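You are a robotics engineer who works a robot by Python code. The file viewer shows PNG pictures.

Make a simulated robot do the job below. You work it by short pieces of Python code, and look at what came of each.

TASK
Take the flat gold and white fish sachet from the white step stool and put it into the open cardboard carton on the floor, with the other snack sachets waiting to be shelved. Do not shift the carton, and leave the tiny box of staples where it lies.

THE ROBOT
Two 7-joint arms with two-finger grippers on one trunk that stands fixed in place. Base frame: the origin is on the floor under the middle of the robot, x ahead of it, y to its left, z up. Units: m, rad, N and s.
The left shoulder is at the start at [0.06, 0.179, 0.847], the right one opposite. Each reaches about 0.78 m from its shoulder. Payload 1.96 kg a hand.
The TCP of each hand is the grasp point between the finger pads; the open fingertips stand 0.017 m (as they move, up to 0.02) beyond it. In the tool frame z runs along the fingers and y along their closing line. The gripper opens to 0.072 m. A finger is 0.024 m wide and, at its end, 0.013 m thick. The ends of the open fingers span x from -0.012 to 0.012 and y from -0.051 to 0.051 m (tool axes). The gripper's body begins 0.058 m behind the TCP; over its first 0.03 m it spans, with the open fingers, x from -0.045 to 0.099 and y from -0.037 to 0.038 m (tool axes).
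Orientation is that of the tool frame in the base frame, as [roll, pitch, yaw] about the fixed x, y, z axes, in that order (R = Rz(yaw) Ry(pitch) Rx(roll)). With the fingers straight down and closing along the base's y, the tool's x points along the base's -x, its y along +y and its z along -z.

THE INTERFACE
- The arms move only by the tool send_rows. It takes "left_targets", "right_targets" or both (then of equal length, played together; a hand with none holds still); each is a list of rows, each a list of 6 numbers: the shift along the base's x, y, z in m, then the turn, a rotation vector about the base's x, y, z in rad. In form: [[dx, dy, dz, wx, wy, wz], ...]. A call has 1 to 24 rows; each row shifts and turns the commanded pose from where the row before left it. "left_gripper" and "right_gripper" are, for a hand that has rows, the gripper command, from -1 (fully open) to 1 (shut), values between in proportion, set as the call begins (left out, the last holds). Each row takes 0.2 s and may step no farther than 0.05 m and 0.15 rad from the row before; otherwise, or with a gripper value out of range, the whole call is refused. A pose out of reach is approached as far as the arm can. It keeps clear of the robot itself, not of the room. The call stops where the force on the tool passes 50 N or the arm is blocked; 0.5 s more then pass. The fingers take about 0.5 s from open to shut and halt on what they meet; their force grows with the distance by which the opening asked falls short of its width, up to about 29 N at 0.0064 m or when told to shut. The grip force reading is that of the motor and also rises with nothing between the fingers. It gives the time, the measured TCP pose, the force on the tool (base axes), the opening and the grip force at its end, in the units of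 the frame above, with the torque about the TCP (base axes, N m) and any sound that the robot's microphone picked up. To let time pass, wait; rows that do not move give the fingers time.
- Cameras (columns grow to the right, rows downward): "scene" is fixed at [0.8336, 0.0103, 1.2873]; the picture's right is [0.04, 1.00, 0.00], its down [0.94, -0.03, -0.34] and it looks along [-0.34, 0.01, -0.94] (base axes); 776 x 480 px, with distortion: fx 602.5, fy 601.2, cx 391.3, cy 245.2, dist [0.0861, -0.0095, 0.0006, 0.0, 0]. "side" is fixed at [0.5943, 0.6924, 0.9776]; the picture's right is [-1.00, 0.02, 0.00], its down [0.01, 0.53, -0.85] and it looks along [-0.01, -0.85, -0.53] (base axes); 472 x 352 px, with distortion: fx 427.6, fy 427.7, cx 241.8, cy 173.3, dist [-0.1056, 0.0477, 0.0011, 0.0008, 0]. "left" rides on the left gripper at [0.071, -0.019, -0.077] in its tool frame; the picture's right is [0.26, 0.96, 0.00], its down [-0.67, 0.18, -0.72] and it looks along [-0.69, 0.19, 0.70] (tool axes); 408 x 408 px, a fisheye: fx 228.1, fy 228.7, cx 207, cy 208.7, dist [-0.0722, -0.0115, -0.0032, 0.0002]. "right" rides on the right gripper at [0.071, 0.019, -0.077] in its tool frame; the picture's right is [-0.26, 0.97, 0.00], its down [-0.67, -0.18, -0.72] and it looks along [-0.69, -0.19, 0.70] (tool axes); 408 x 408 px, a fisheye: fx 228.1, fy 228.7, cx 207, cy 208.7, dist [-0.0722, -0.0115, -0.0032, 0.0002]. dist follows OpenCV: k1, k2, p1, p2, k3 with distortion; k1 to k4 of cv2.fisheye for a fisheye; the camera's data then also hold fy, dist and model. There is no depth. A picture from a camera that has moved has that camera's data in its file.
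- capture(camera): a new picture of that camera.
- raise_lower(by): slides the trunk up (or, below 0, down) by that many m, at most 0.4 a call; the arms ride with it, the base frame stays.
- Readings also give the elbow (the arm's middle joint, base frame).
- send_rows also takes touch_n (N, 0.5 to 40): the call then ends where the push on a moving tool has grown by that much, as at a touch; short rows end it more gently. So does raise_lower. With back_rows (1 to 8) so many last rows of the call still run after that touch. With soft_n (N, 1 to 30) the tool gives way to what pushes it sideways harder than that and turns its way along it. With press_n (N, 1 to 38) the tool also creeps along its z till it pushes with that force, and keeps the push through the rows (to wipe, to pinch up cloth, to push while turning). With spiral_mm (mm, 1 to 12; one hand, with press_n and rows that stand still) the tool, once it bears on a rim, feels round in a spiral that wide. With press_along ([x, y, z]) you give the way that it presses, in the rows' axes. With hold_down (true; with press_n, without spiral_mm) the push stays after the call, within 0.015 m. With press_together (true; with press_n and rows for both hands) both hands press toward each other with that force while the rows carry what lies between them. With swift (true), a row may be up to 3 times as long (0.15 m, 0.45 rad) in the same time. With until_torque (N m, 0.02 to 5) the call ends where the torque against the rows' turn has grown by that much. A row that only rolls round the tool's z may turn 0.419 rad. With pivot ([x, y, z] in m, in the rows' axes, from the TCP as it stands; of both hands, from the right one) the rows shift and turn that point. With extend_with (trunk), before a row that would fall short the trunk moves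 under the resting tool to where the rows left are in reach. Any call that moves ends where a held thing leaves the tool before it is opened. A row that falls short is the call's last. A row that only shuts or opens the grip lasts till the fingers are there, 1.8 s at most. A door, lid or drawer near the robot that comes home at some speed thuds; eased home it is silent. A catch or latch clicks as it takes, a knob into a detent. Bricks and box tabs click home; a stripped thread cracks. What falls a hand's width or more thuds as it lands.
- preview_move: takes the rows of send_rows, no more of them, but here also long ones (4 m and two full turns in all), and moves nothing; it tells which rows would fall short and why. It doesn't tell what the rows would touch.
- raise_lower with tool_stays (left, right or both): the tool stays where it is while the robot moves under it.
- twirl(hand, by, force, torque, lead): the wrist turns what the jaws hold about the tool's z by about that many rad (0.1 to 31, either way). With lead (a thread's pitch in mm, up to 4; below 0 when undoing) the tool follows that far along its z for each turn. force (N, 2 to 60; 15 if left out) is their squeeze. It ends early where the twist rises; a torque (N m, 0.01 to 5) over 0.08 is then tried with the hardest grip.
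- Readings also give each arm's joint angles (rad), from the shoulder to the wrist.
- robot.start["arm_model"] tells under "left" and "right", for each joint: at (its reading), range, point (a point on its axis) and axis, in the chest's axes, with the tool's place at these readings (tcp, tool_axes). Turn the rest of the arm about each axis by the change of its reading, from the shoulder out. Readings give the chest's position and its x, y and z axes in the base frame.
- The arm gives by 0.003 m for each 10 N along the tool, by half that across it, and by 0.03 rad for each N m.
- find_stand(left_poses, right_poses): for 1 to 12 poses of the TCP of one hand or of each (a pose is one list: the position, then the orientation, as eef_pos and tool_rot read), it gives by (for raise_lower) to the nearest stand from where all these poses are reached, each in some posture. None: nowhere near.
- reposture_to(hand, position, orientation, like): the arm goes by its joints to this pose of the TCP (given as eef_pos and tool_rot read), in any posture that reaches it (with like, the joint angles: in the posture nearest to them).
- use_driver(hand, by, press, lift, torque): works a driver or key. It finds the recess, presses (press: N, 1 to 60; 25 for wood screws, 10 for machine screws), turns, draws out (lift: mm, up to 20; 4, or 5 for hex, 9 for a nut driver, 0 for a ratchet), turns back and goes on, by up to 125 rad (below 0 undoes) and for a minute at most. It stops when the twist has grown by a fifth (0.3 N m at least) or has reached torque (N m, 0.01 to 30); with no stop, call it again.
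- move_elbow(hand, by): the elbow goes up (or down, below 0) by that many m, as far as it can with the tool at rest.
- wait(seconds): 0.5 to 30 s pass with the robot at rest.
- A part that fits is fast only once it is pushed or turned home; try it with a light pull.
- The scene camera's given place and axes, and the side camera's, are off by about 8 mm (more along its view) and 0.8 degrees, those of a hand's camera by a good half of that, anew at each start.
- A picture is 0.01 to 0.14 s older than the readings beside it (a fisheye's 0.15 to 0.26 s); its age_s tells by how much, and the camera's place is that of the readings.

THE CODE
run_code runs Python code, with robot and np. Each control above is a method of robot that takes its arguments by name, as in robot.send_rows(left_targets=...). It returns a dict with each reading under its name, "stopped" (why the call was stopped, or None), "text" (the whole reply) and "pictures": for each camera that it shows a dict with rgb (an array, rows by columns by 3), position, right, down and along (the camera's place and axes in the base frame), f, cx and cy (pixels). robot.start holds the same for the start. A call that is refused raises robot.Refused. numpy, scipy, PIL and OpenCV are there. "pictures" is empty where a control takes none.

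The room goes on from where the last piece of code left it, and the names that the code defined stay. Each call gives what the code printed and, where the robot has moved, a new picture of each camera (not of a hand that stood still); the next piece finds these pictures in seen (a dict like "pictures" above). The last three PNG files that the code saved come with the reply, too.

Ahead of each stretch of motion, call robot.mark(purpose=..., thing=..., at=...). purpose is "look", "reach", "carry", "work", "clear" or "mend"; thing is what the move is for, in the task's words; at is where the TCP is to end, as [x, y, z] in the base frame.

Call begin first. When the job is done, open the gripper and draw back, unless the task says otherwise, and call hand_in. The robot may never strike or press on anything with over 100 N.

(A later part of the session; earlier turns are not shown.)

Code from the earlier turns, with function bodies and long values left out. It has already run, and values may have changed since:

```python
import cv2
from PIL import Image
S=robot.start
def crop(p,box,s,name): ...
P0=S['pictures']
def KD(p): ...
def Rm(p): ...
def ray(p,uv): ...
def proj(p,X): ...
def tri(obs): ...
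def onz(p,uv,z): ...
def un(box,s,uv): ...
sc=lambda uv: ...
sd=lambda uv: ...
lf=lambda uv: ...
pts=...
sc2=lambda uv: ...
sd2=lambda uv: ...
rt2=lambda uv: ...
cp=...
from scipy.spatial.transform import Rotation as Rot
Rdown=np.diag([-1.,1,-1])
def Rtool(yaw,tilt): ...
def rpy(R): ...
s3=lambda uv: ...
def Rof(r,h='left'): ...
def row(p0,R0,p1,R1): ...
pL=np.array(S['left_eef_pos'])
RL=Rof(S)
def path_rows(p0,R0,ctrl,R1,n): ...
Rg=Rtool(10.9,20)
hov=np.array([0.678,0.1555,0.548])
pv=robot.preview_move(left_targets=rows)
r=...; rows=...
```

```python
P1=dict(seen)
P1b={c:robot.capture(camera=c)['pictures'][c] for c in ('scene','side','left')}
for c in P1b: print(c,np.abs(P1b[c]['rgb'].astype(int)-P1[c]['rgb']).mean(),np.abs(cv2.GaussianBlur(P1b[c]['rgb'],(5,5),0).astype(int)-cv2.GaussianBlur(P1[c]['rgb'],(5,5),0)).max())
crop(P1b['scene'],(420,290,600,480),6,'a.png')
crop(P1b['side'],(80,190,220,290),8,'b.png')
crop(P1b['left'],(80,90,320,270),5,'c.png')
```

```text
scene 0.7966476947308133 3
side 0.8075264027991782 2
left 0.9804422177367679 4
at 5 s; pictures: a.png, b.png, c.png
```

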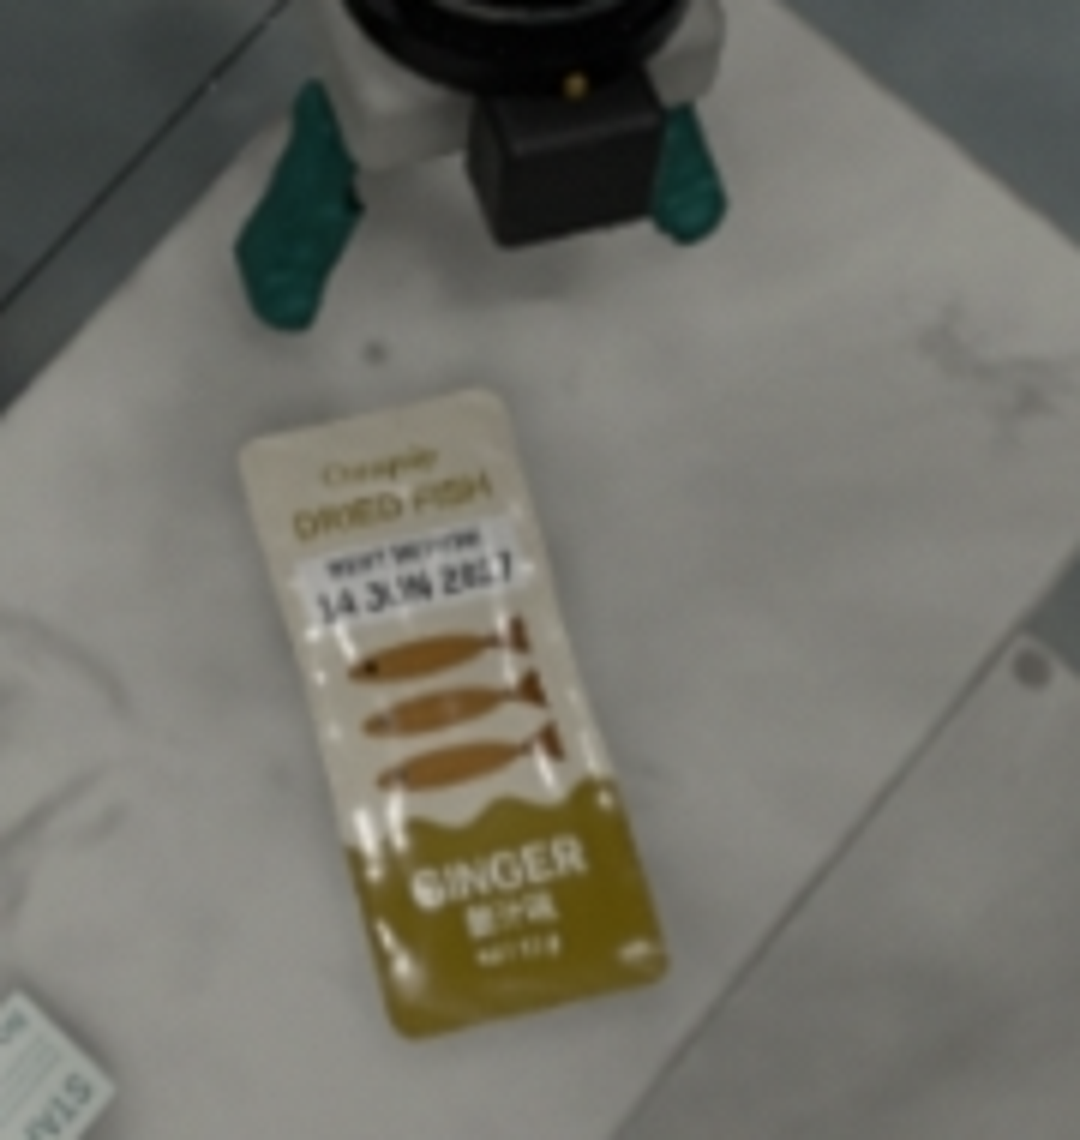

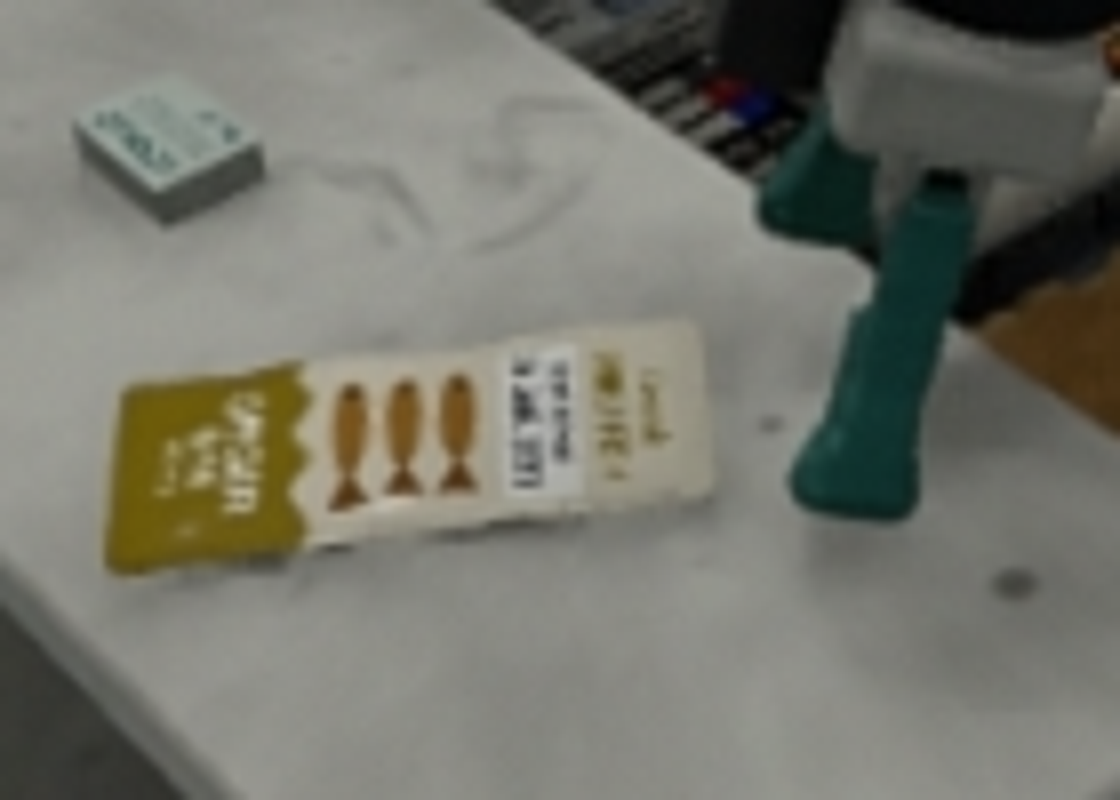

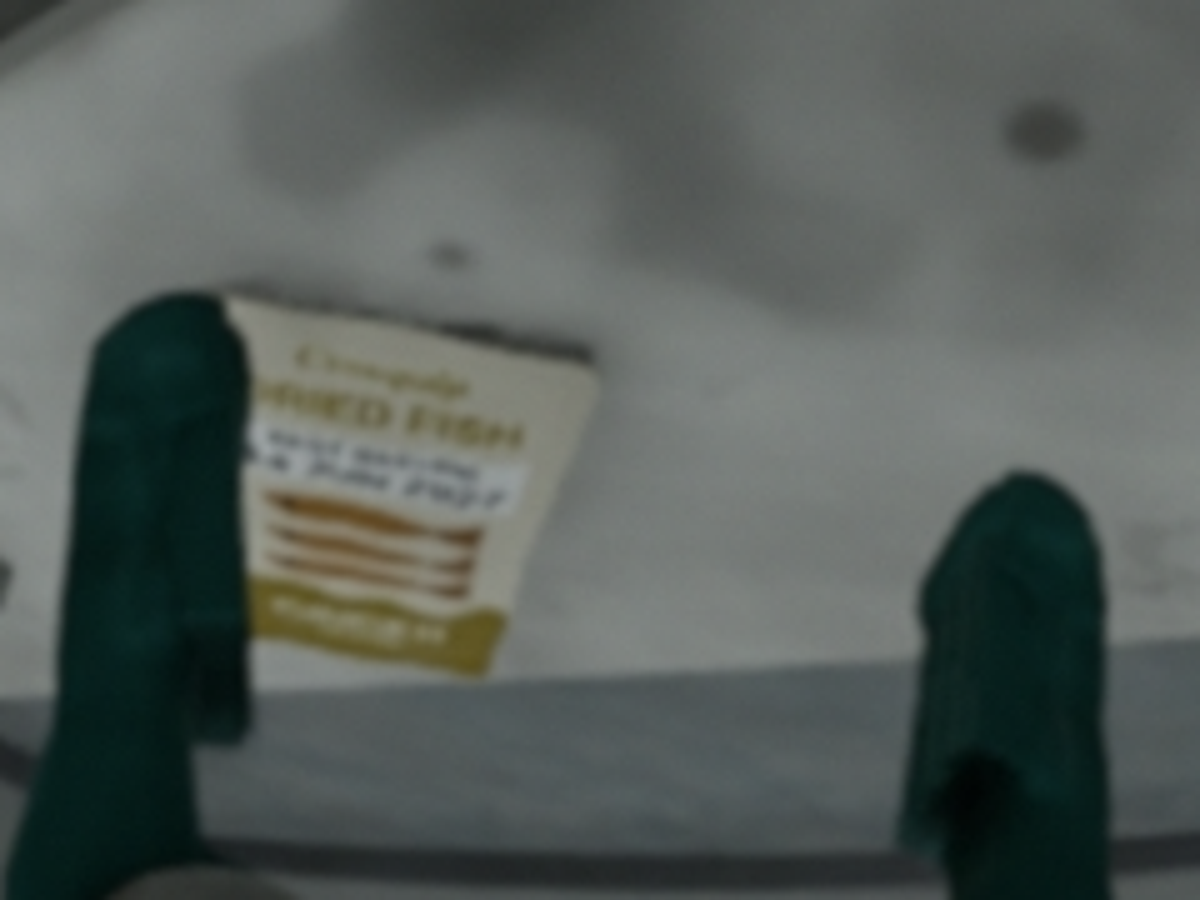

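```python
from PIL import ImageDraw
def avg(c,n=8):
    ps=[robot.capture(camera=c)['pictures'][c] for _ in range(n)]
    p=dict(ps[0]);p['rgbf']=np.mean([q['rgb'] for q in ps],0);p['rgb']=p['rgbf'].round().astype(np.uint8);return p
P1={c:avg(c) for c in ('scene','side','left')}
sc3=lambda uv:un((420,290),6,uv); sd3=lambda uv:un((80,190),8,uv); lf3=lambda uv:un((80,90),5,uv)
pts3={'TL':((234,442),(703,317),None),'TR':((497,383),(718,497),(603,368)),'BR':((678,978),(100,578),(487,679)),'BL':((398,1045),(122,385),None),
'dot2':((374,352),(770,424),(448,256)),'tail1':((519,635),(457,484),(470,542)),'goldR':((618,780),(305,551),(508,613))}
for k,(a,b,c) in pts3.items():
    obs=[(P1['scene'],sc3(a)),(P1['side'],sd3(b))]
    print(k,tri(obs), tri(obs+[(P1['left'],lf3(c))]) if c else '')
r1=r;p1=np.array(r['left_eef_pos']);R1=Rof(r)
def overlay(p,box,s,polys,name,gain=1.0):
    a=(255*np.clip(p['rgb']/255.*gain,0,1)**0.8).astype(np.uint8)
    im=Image.fromarray(a).crop(box); im=im.resize((im.width*s,im.height*s),Image.BICUBIC); d=ImageDraw.Draw(im)
    for X,col in polys:
        uv=(proj(p,np.array(X))+.5-box[:2])*s-.5
        q=[tuple(u) for u in uv]
        if len(q)==1: d.ellipse([q[0][0]-3,q[0][1]-3,q[0][0]+3,q[0][1]+3],outline=col)
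        else: d.line(q+[q[0]],fill=col,width=1)
    im.save(name)
def fing(p,R):
    o=[]
    for sg in (-1,1):
        o.append(([p+R@np.array([x,sg*y,0.017]) for x,y in ((-.012,.038),(.012,.038),(.012,.051),(-.012,.051))],'red'))
        o.append(([p+R@np.array([0,sg*0.036,0.0])],'yellow'))
    return o
overlay(P1['scene'],(440,280,560,360),10,fing(p1,R1),'a.png',1.3)
overlay(P1['side'],(160,190,230,270),12,fing(p1,R1),'b.png',1.3)
overlay(P1['left'],(60,120,330,330),5,fing(p1,R1),'c.png',1.8)
```

```text
TL (array([0.7155, 0.1023, 0.4956]), [0.0008678242100666758, 0.0008678242100668441]) 
TR (array([0.7047, 0.1604, 0.4952]), [0.0011001247570005838, 0.0011001247570008312]) (array([0.706 , 0.1614, 0.5008]), [0.0027819345379762723, 0.0038911236874458227, 0.0039275136044719956])
BR (array([0.8269, 0.1847, 0.4958]), [0.0019482336166699716, 0.0019482336166698555]) (array([0.827 , 0.1854, 0.5024]), [0.003338312367121309, 0.0046906038019892075, 0.004282505977388808])
BL (array([0.8381, 0.1263, 0.4971]), [0.0018659419268679883, 0.0018659419268679824]) 
dot2 (array([0.6969, 0.1348, 0.4927]), [0.0011985315492582414, 0.001198531549258052]) (array([0.6982, 0.1358, 0.4977]), [0.0026546437122516426, 0.0035454330184920696, 0.0036069993091020418])
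tail1 (array([0.7585, 0.1592, 0.4981]), [0.0016222915179050427, 0.001622291517904918]) (array([0.7593, 0.1601, 0.5043]), [0.0030938010020565127, 0.004422199420343244, 0.004136302434928688])
goldR (array([0.7875, 0.1768, 0.4956]), [0.0010596883949812081, 0.0010596883949811745]) (array([0.7881, 0.1774, 0.5022]), [0.002550932777255441, 0.004711405326113993, 0.0044744678555496955])
at 5 s; pictures: a.png, b.png, c.png
```

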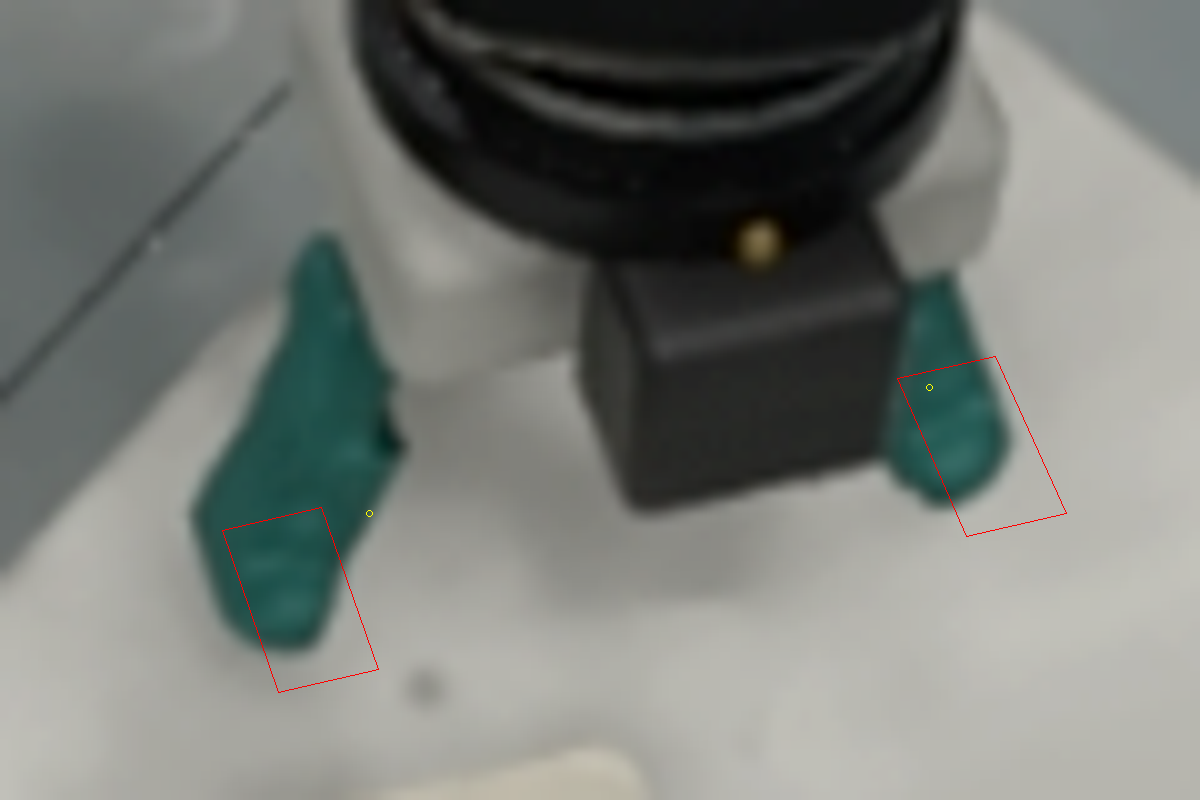

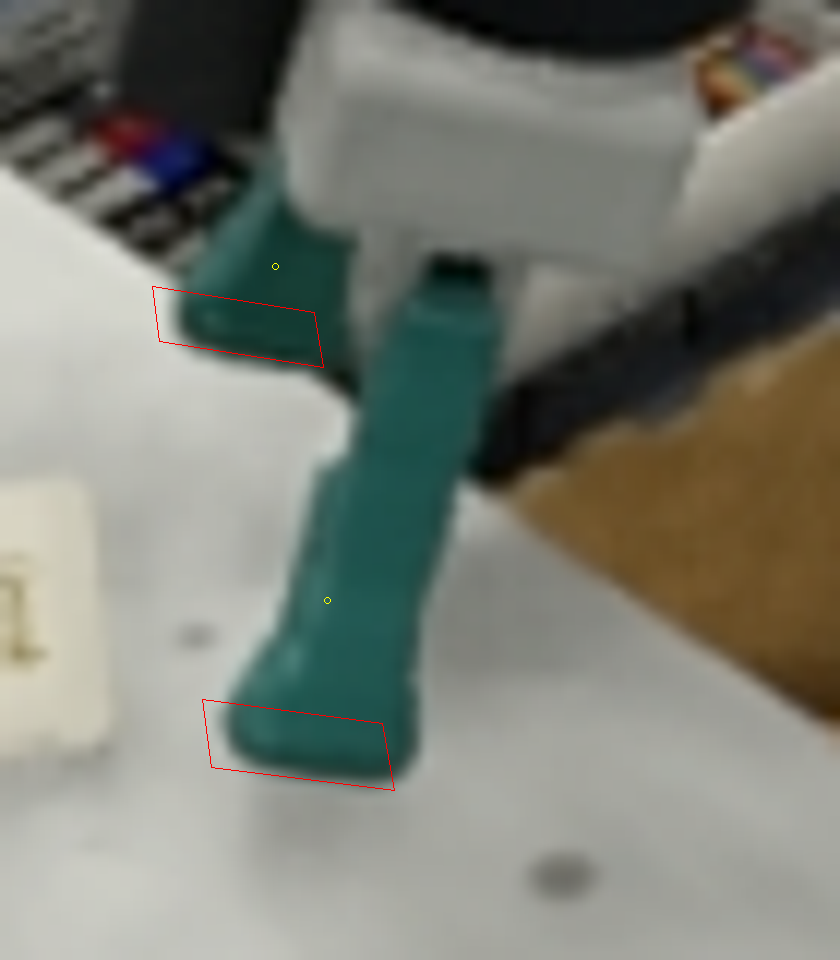

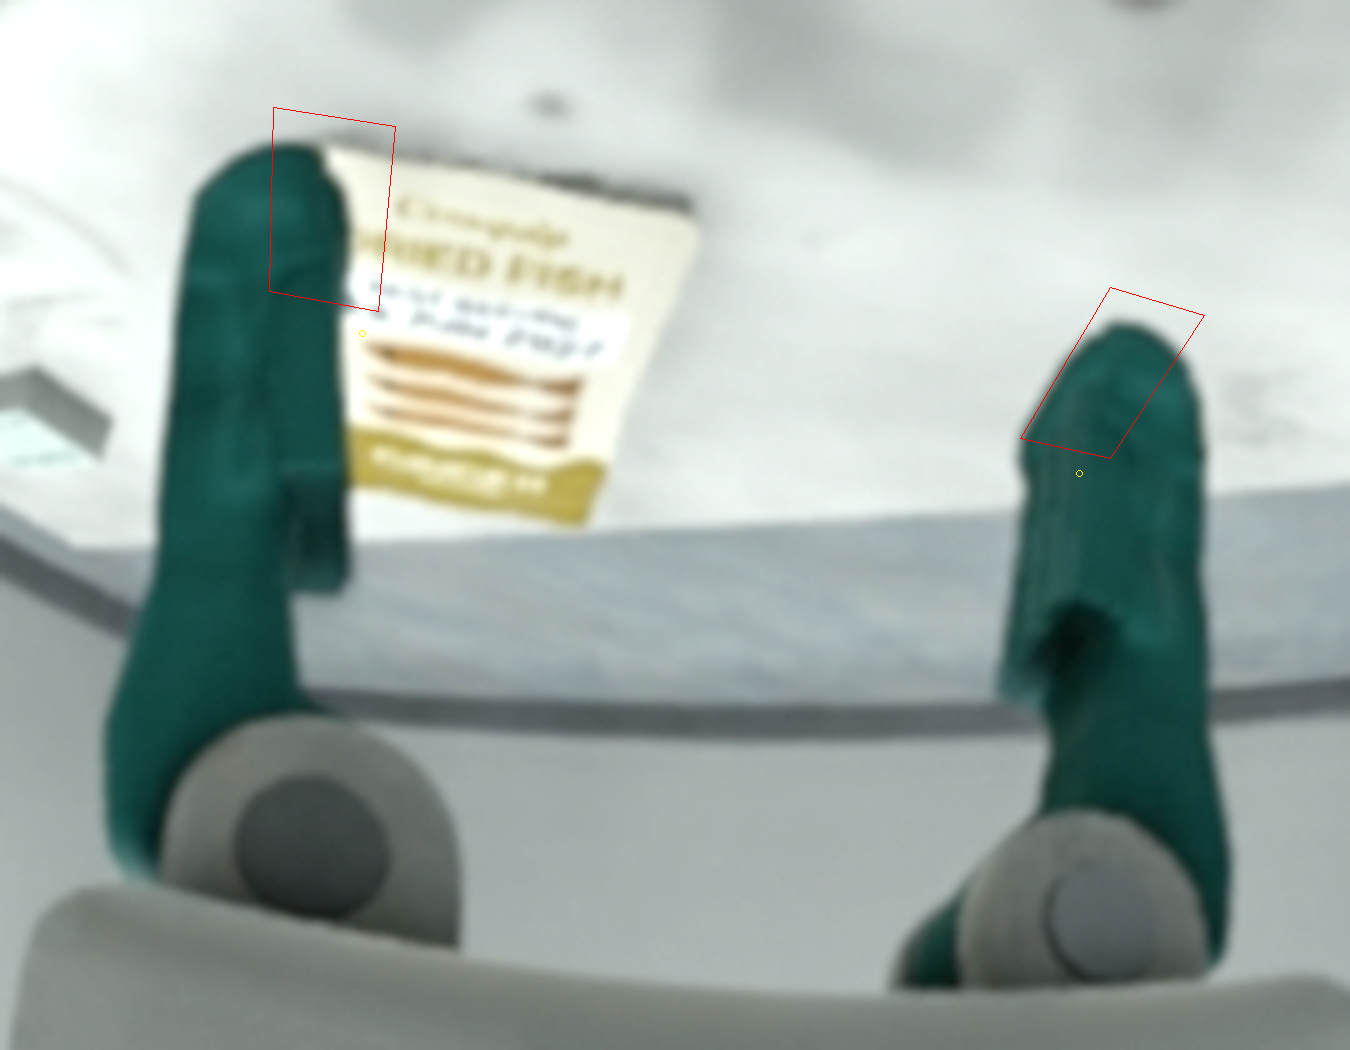

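```python
from scipy.optimize import least_squares
# observations: name -> list of (cam key, picture, uv)
OB={}
def add(n,c,p,uv): OB.setdefault(n,[]).append((c,p,np.array(uv)))
for k,(a,b,c) in pts.items():
    add('o'+k,'scene',P0['scene'],sc(a)); add('o'+k,'left',P0['left'],lf(c))
    if b: add('o'+k,'side',P0['side'],sd(b))
add('ost2','side',P0['side'],s3((467,1008)))
add('odot','left',P1['left'],lf3((1043,131)))
for k,(a,b,c) in cp.items():
    add(k,'scene',P0['scene'],sc2(a)); add(k,'right',P0['right'],rt2(c))
    if b: add(k,'side',P0['side'],sd2(b))
add('brown2logo','left',P0['left'],s3((317,288)));add('c3','left',P0['left'],s3((286,460)));add('c2','left',P0['left'],s3((131,243)))
for k,(a,b,c) in pts3.items():
    add(k,'scene',P1['scene'],sc3(a)); add(k,'side',P1['side'],sd3(b))
    if c: add(k,'left',P1['left'],lf3(c))
names=list(OB); cams=['scene','side','left','right']
X0=np.array([tri([(p,uv) for c,p,uv in OB[n]])[0] for n in names])
def corr(p,d):
    R=Rm(p); q={k:v for k,v in p.items()}
    q['position']=np.array(p['position'])+R@d[:3]; R2=R@Rot.from_rotvec(d[3:]).as_matrix()
    q['right'],q['down'],q['along']=R2.T; return q
# finger features: front-corner ball centres of tips and pivot discs, symmetric in the tool frame
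def res(v):
    D={c:v[6*i:6*i+6] for i,c in enumerate(cams)}; f=v[24:27]; pv=v[27:30]; X=v[30:].reshape(-1,3); o=[]
    for c in cams:
        s=(0.006,0.01) if c in('scene','side') else (0.003,0.006)
        o+=list(D[c][:3]/s[0])+list(D[c][3:]/s[1])
    for n,x in zip(names,X):
        for c,p,uv in OB[n]: o+=list((proj(corr(p,D[c]),x)[0]-uv)/(0.3 if 'dot' in n else 0.8))
    T=lambda x,y,z:p1+R1@np.array([x,y,z])
    o+=list((f-[0.007,0.0445,0.012])/0.001)
    q=corr(P1['scene'],D['scene'])
    o+=list((proj(q,T(-f[0],-f[1],f[2]))[0]-un((440,280),10,(280,610)))/0.7)+list((proj(q,T(-f[0],f[1],f[2]))[0]-un((440,280),10,(955,465)))/0.9)
    q=corr(P1['side'],D['side'])
    o+=list((proj(q,T(-f[0],f[1],f[2]))[0]-un((160,190),12,(265,725)))/0.7)+list((proj(q,T(f[0],f[1],f[2]))[0]-un((160,190),12,(380,742)))/0.7)+list((proj(q,T(-f[0],-f[1],f[2]))[0]-un((160,190),12,(212,312)))/0.9)
    q=corr(P1['left'],D['left'])
    o+=list((proj(q,T(pv[0],-pv[1],pv[2]))[0]-un((60,120),5,(312,850)))/0.7)+list((proj(q,T(pv[0],pv[1],pv[2]))[0]-un((60,120),5,(1102,922)))/0.7)
    o+=list((proj(q,T(f[0],-f[1],f[2]))[0]-un((60,120),5,(283,200)))/2.5)+list((proj(q,T(f[0],f[1],f[2]))[0]-un((60,120),5,(1135,368)))/2.5)
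    o+=list((pv-[0.012,0.025,-0.045])/0.02)
    return np.array(o)
v0=np.r_[np.zeros(24),[0.007,0.0445,0.012],[0.012,0.025,-0.045],X0.ravel()]
sol=least_squares(res,v0,x_scale=0.01,loss='soft_l1');v=sol.x
DD={c:v[6*i:6*i+6] for i,c in enumerate(cams)};print(DD,v[24:30],np.sqrt(np.mean(sol.fun**2)))
XX=dict(zip(names,v[30:].reshape(-1,3)))
for n in names: print(n,XX[n])
cen=np.mean([XX[k] for k in('TL','TR','BL','BR')],0); ax=XX['BL']+XX['BR']-XX['TL']-XX['TR'];L=np.linalg.norm(ax)/2; ax[2]=0; ax/=np.linalg.norm(ax)
yaw=np.degrees(np.arctan2(ax[1],ax[0]));print(cen,yaw,L,np.linalg.norm(XX['TL']-XX['TR']),np.linalg.norm(XX['BL']-XX['BR']))
for off in (-0.035,-0.025,-0.015,0):
    for t in (28,31,34,37,40,44):
        g=cen+ax*off; g[2]=0.514
        print(off,t,robot.preview_move(left_targets=[row(p1,R1,g+[0,0,.015],Rtool(yaw,t)),[0,0,-0.02,0,0,0]])['text'][:130])
```

```text
{'scene': array([ 0.0029,  0.0021, -0.0091,  0.0028,  0.0014,  0.0007]), 'side': array([ 0.0018,  0.0003,  0.0016,  0.0038, -0.0048,  0.0047]), 'left': array([ 0.0016, -0.0008,  0.0038,  0.0051,  0.0074,  0.005 ]), 'right': array([-0.0003, -0.0007,  0.0013,  0.0009,  0.0004,  0.0017])} [ 0.0072  0.044   0.0117  0.006   0.0259 -0.0484] 0.39916882798726405
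oTL [0.6348 0.1202 0.503 ]
oTR [0.6232 0.1795 0.5018]
oBR [0.7448 0.2021 0.5022]
oBL [0.7561 0.1435 0.5035]
ost1 [0.5761 0.1928 0.4973]
ost2 [0.7065 0.3239 0.4964]
odot [0.6447 0.1873 0.499 ]
c1 [ 0.3653 -0.1603  0.2649]
c2 [ 0.5133 -0.3111  0.2691]
c3 [ 0.7692 -0.0961  0.263 ]
c4 [0.6321 0.0667 0.2592]
teal_corner [ 0.5117 -0.2956  0.1818]
brownlogo [ 0.4947 -0.1254  0.2003]
teallogo [ 0.4854 -0.2081  0.1976]
brown2logo [ 0.5954 -0.0979  0.1895]
tealmid_c [ 0.5825 -0.1584  0.1912]
barcode [ 0.6366 -0.0433  0.1858]
tealback_c [ 0.5598 -0.085   0.192 ]
brown_c [ 0.5389 -0.1216  0.1964]
brown2c [ 0.5421 -0.0888  0.1947]
TL [0.7173 0.1059 0.5025]
TR [0.7068 0.1638 0.5028]
BR [0.8282 0.188  0.5029]
BL [0.8395 0.1294 0.5042]
dot2 [0.6987 0.1386 0.5   ]
tail1 [0.7601 0.1627 0.5055]
goldR [0.7893 0.18   0.5031]
[0.7729 0.1468 0.5031] 11.06912809037919 0.12411330964415045 0.05881722604384835 0.0597150414186096
-0.035 28 left hand would fall short: row 1, 2 (row 1: joint 6 at its end (1 is at the shoulder); short by 0.012 m and 0.017 rad; no clear p
-0.035 31 left hand would fall short: row 2 (row 2: the arm is stretched; short by 0.011 m and 0.0 rad; the last pose is in reach with the t
-0.035 34 every row is in reach
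-0.035 37 every row is in reach
-0.035 40 every row is in reach
-0.035 44 every row is in reach
-0.025 28 left hand would fall short: row 1, 2 (row 1: joint 6 at its end (1 is at the shoulder); short by 0.026 m and 0.052 rad; no clear p
-0.025 31 left hand would fall short: row 1, 2 (row 1: the arm is stretched; short by 0.017 m and 0.035 rad; no clear posture reaches the la
-0.025 34 left hand would fall short: row 1, 2 (row 1: the arm is stretched; short by 0.005 m and 0.017 rad; the last pose is in reach with 
-0.025 37 every row is in reach
-0.025 40 every row is in reach
-0.025 44 every row is in reach
-0.015 28 left hand would fall short: row 1, 2 (row 1: joint 6 at its end (1 is at the shoulder); short by 0.038 m and 0.052 rad; no clear p
-0.015 31 left hand would fall short: row 1, 2 (row 1: joint 6 at its end (1 is at the shoulder); short by 0.031 m and 0.07 rad; no clear po
-0.015 34 left hand would fall short: row 1, 2 (row 1: the arm is stretched; short by 0.021 m and 0.07 rad; no clear posture reaches the las
-0.015 37 left hand would fall short: row 1, 2 (row 1: the arm is stretched; short by 0.01 m and 0.035 rad; no clear posture reaches the las
-0.015 40 every row is in reach
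-0.015 44 every row is in reach
0 28 left hand would fall short: row 1, 2 (row 1: joint 6 at its end (1 is at the shoulder); short by 0.055 m and 0.07 rad; no clear po
0 31 left hand would fall short: row 1, 2 (row 1: joint 6 at its end (1 is at the shoulder); short by 0.049 m and 0.087 rad; no clear p
0 34 left hand would fall short: row 1, 2 (row 1: the arm is stretched; short by 0.042 m and 0.105 rad; no clear posture reaches the la
0 37 left hand would fall short: row 1, 2 (row 1: the arm is stretched; short by 0.033 m and 0.105 rad; no clear posture reaches the la
0 40 left hand would fall short: row 1, 2 (row 1: the arm is stretched; short by 0.024 m and 0.07 rad; no clear posture reaches the las
0 44 left hand would fall short: row 1, 2 (row 1: the arm is stretched; short by 0.01 m and 0.035 rad; the last pose is in reach with t
at 5 s; pictures: scene, side
```

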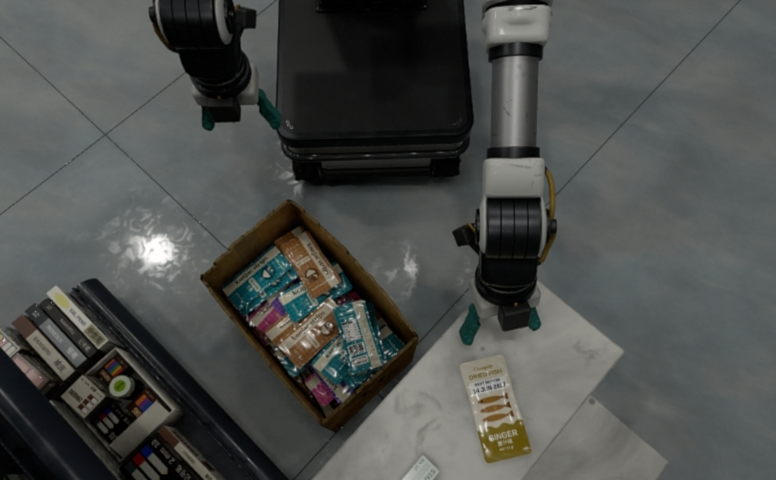

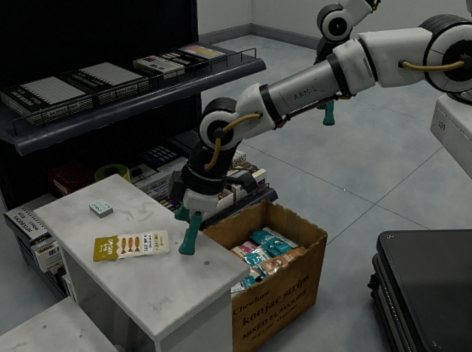

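```python
Rg=Rtool(yaw,37)
g=cen+ax*(-0.029); g[2]=0.519
pre=g+[0,0,0.012]
rows=path_rows(p1,R1,[[0.725,0.143,0.547],pre],Rg,6)
pv=robot.preview_move(left_targets=rows+[[0,0,-0.018,0,0,0]]);print(pv['text'])
if 'every row' in pv['text']:
    robot.mark(purpose='reach',thing='flat gold and white fish sachet',at=[float(x) for x in g])
    r=robot.send_rows(left_targets=rows);print(r['text'],pre,rpy(Rg))
    P2={c:avg(c,5) for c in ('scene','side','left')}
    p2=np.array(r['left_eef_pos']);R2=Rof(r)
    sach=[([XX[k] for k in('TL','TR','BR','BL')],'cyan')]
    overlay(corr(P2['scene'],DD['scene']),(430,320,570,470),7,fing(p2,R2)+sach,'a.png',1.2)
    overlay(corr(P2['side'],DD['side']),(80,180,240,290),8,fing(p2,R2)+sach,'b.png',1.2)
    overlay(corr(P2['left'],DD['left']),(60,90,330,330),4,fing(p2,R2)+sach,'c.png',1.3)
```

```text
every row is in reach
time: 6.8
left_eef_pos: [0.745, 0.1387, 0.5331]
left_tool_rot: [3.14, 0.651, -2.95]
left_wrist_force: [0.4, -0.2, 0.4]
left_torque: [0.0, -0.03, 0.03]
left_grip_width: 0.072
left_gripper_force: 0.1
left_joint angles: [-0.164, 1.375, -0.187, 0.578, -0.08, 0.581, 0.431]
left_elbow: [0.3269, 0.143, 0.7667]
right_eef_pos: [0.3993, -0.1738, 0.609]
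right_tool_rot: [-3.142, -0.001, -3.141]
right_wrist_force: [-0.2, 0.5, -0.3]
right_torque: [0.03, 0.0, 0.01]
right_grip_width: 0.0722
right_gripper_force: 0.1
right_joint angles: [-0.124, 0.239, -0.117, 2.142, 0.04, 0.763, -0.017]
right_elbow: [0.1564, -0.1683, 1.0016]
left joints allow a turn about the tool's z of: [3.665, -2.793]
trunk travel left (down, up): [-0.292, 0.698]
chest position: [0.0018, 0.0006, 0.7454]
chest axes: [[1.0, 0.0, -0.0024], [0.0, 1.0, 0.0002], [0.0024, -0.0002, 1.0]] [0.7445 0.1412 0.531 ] [np.float64(-3.141592653589793), np.float64(0.6457718232379022), np.float64(-2.948399923087684)]
at 7 s; pictures: scene, left, side, a.png, b.png, c.png
```

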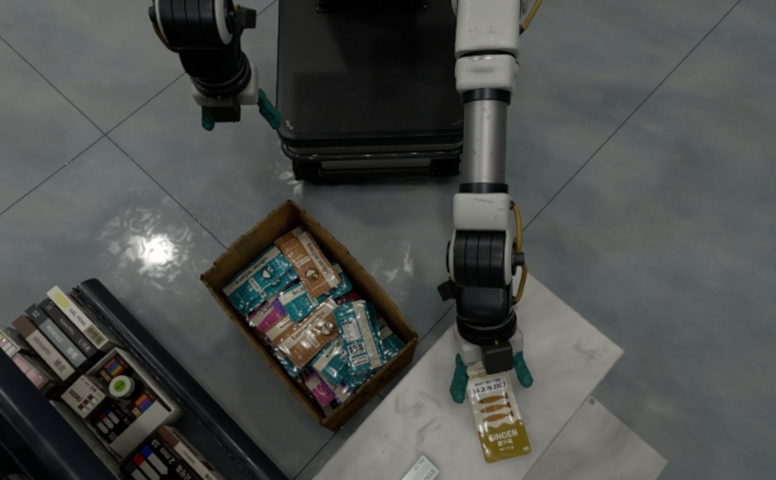

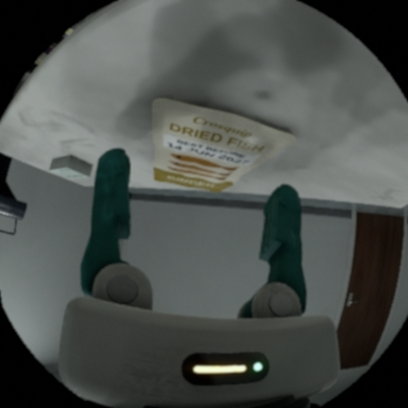

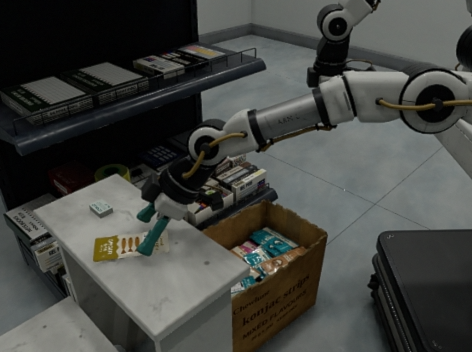

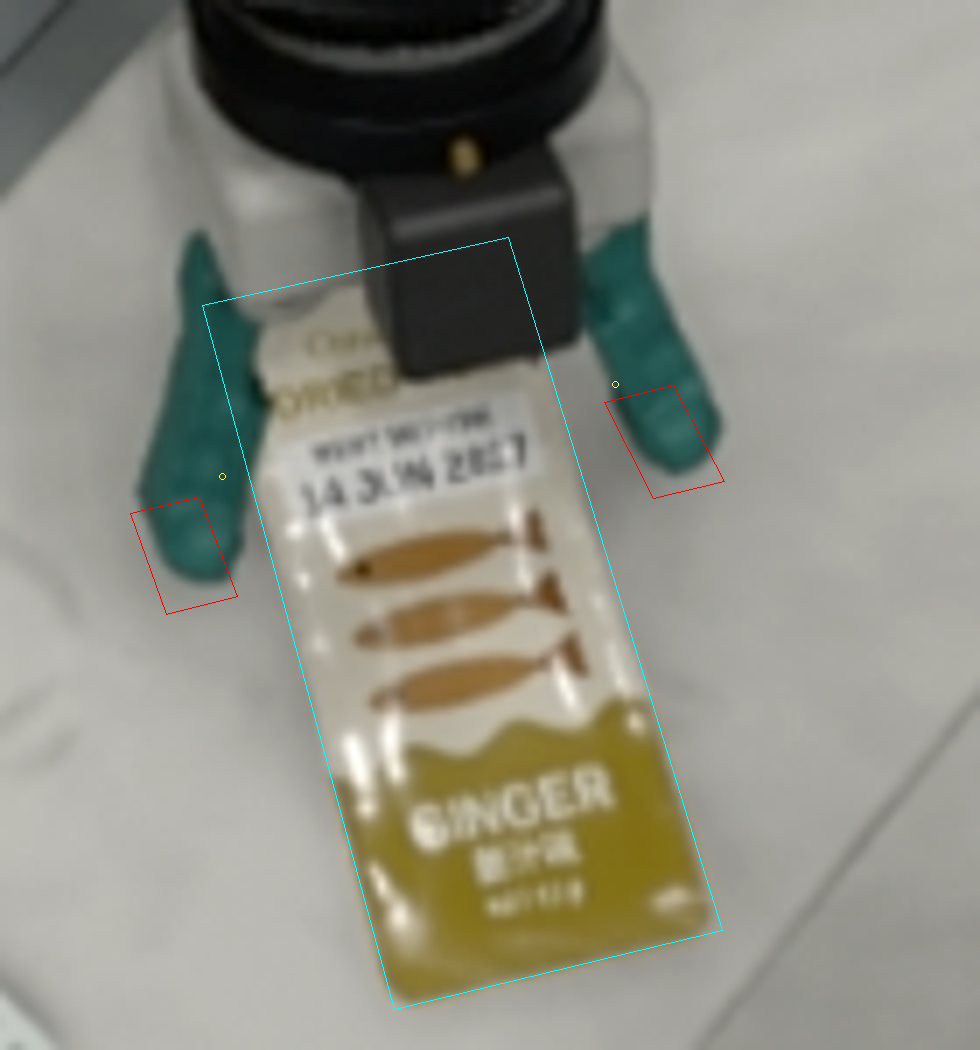

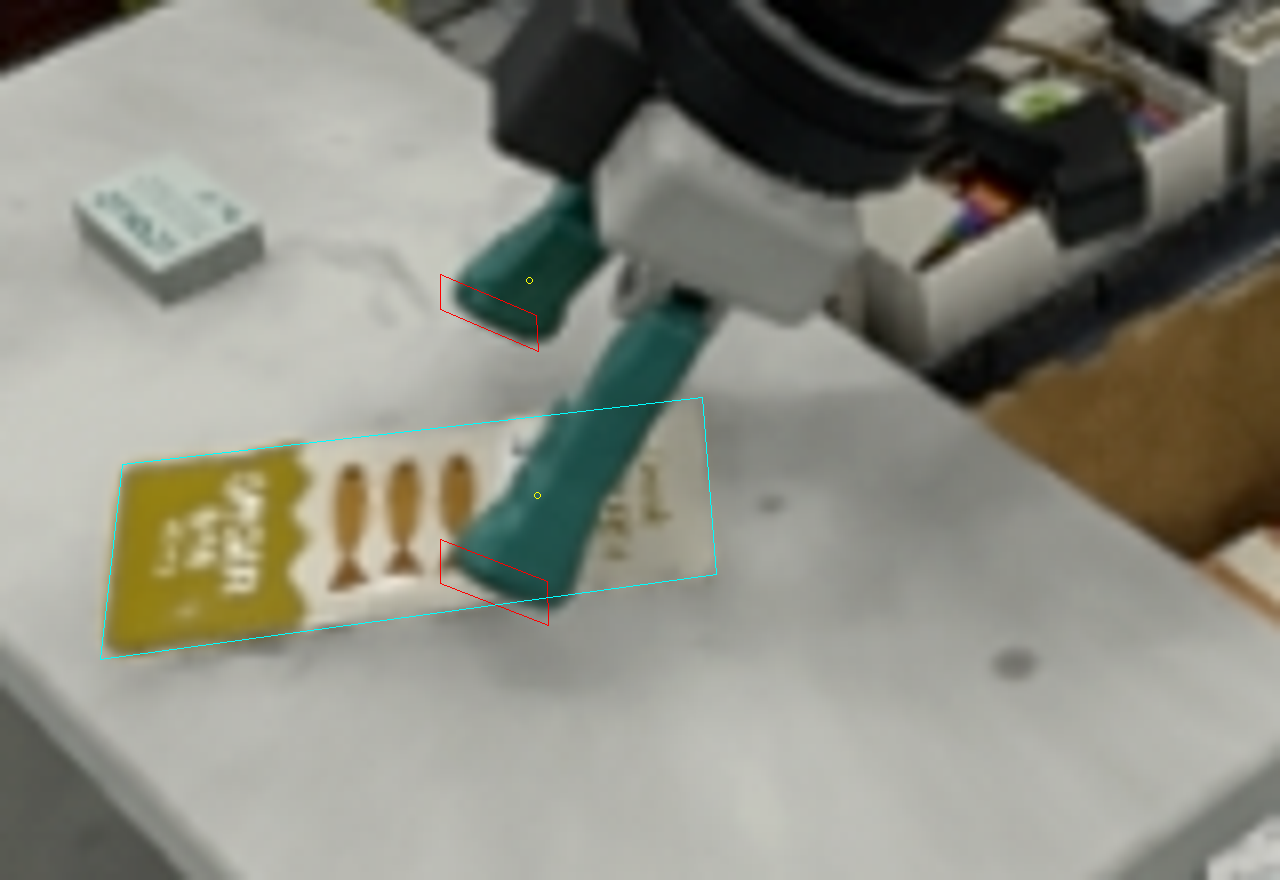

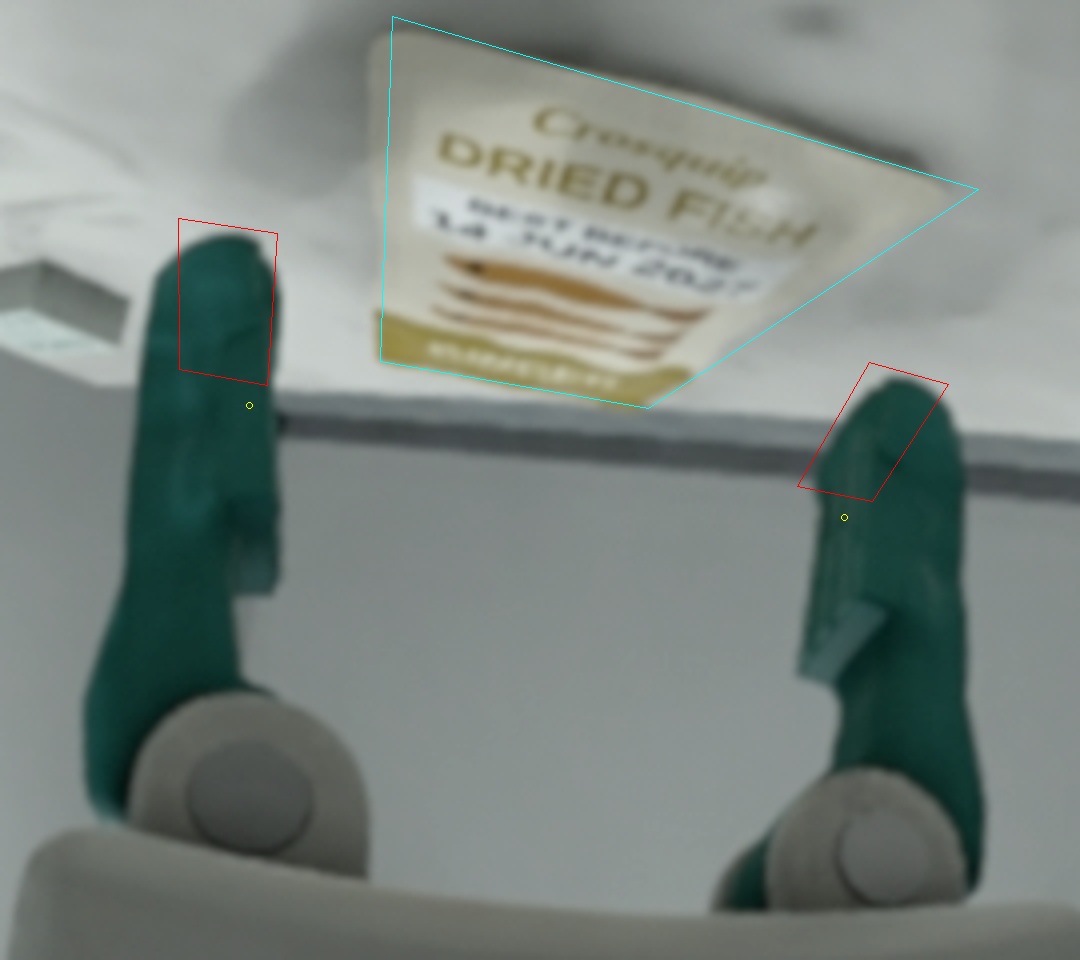

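```python
rows=[[0,0.0005,-0.004,0,0,0],[0,0.0003,-0.004,0,0,0],[0,0,-0.003,0,0,0]]+[[0,0,-0.0015,0,0,0]]*7
r=robot.send_rows(left_targets=rows,touch_n=2.5);print(r['text'])
P3={c:avg(c,4) for c in ('scene','side','left')}
p3=np.array(r['left_eef_pos']);R3=Rof(r)
overlay(corr(P3['scene'],DD['scene']),(430,320,570,470),7,[],'a.png',1.2)
overlay(corr(P3['side'],DD['side']),(80,180,240,290),8,[],'b.png',1.2)
overlay(corr(P3['left'],DD['left']),(60,90,330,330),4,[],'c.png',1.3)
```

```text
time: 8.8
left_eef_pos: [0.7464, 0.1402, 0.5185]
left_tool_rot: [3.141, 0.651, -2.948]
left_wrist_force: [0.5, 0.5, -0.1]
left_torque: [-0.06, 0.0, -0.01]
left_grip_width: 0.072
left_gripper_force: 0.1
left_joint angles: [-0.155, 1.426, -0.187, 0.527, -0.079, 0.579, 0.433]
left_elbow: [0.332, 0.1452, 0.752]
right_eef_pos: [0.3994, -0.1738, 0.609]
right_tool_rot: [-3.142, -0.001, -3.141]
right_wrist_force: [-0.7, -0.3, 0.0]
right_torque: [-0.01, -0.01, 0.01]
right_grip_width: 0.0722
right_gripper_force: 0.0
right_joint angles: [-0.124, 0.239, -0.117, 2.142, 0.04, 0.763, -0.017]
right_elbow: [0.1564, -0.1683, 1.0016]
left joints allow a turn about the tool's z of: [3.665, -2.793]
trunk travel left (down, up): [-0.292, 0.698]
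chest position: [0.0017, 0.0007, 0.7453]
chest axes: [[1.0, 0.0, -0.0023], [0.0, 1.0, 0.0002], [0.0023, -0.0002, 1.0]]
stopped in row 7 (left hand): the force on the tool changed by as much as was asked; the commanded pose now lies on the row's line, as far along as the tool got
at 9 s; pictures: scene, left, side, a.png, b.png, c.png
```

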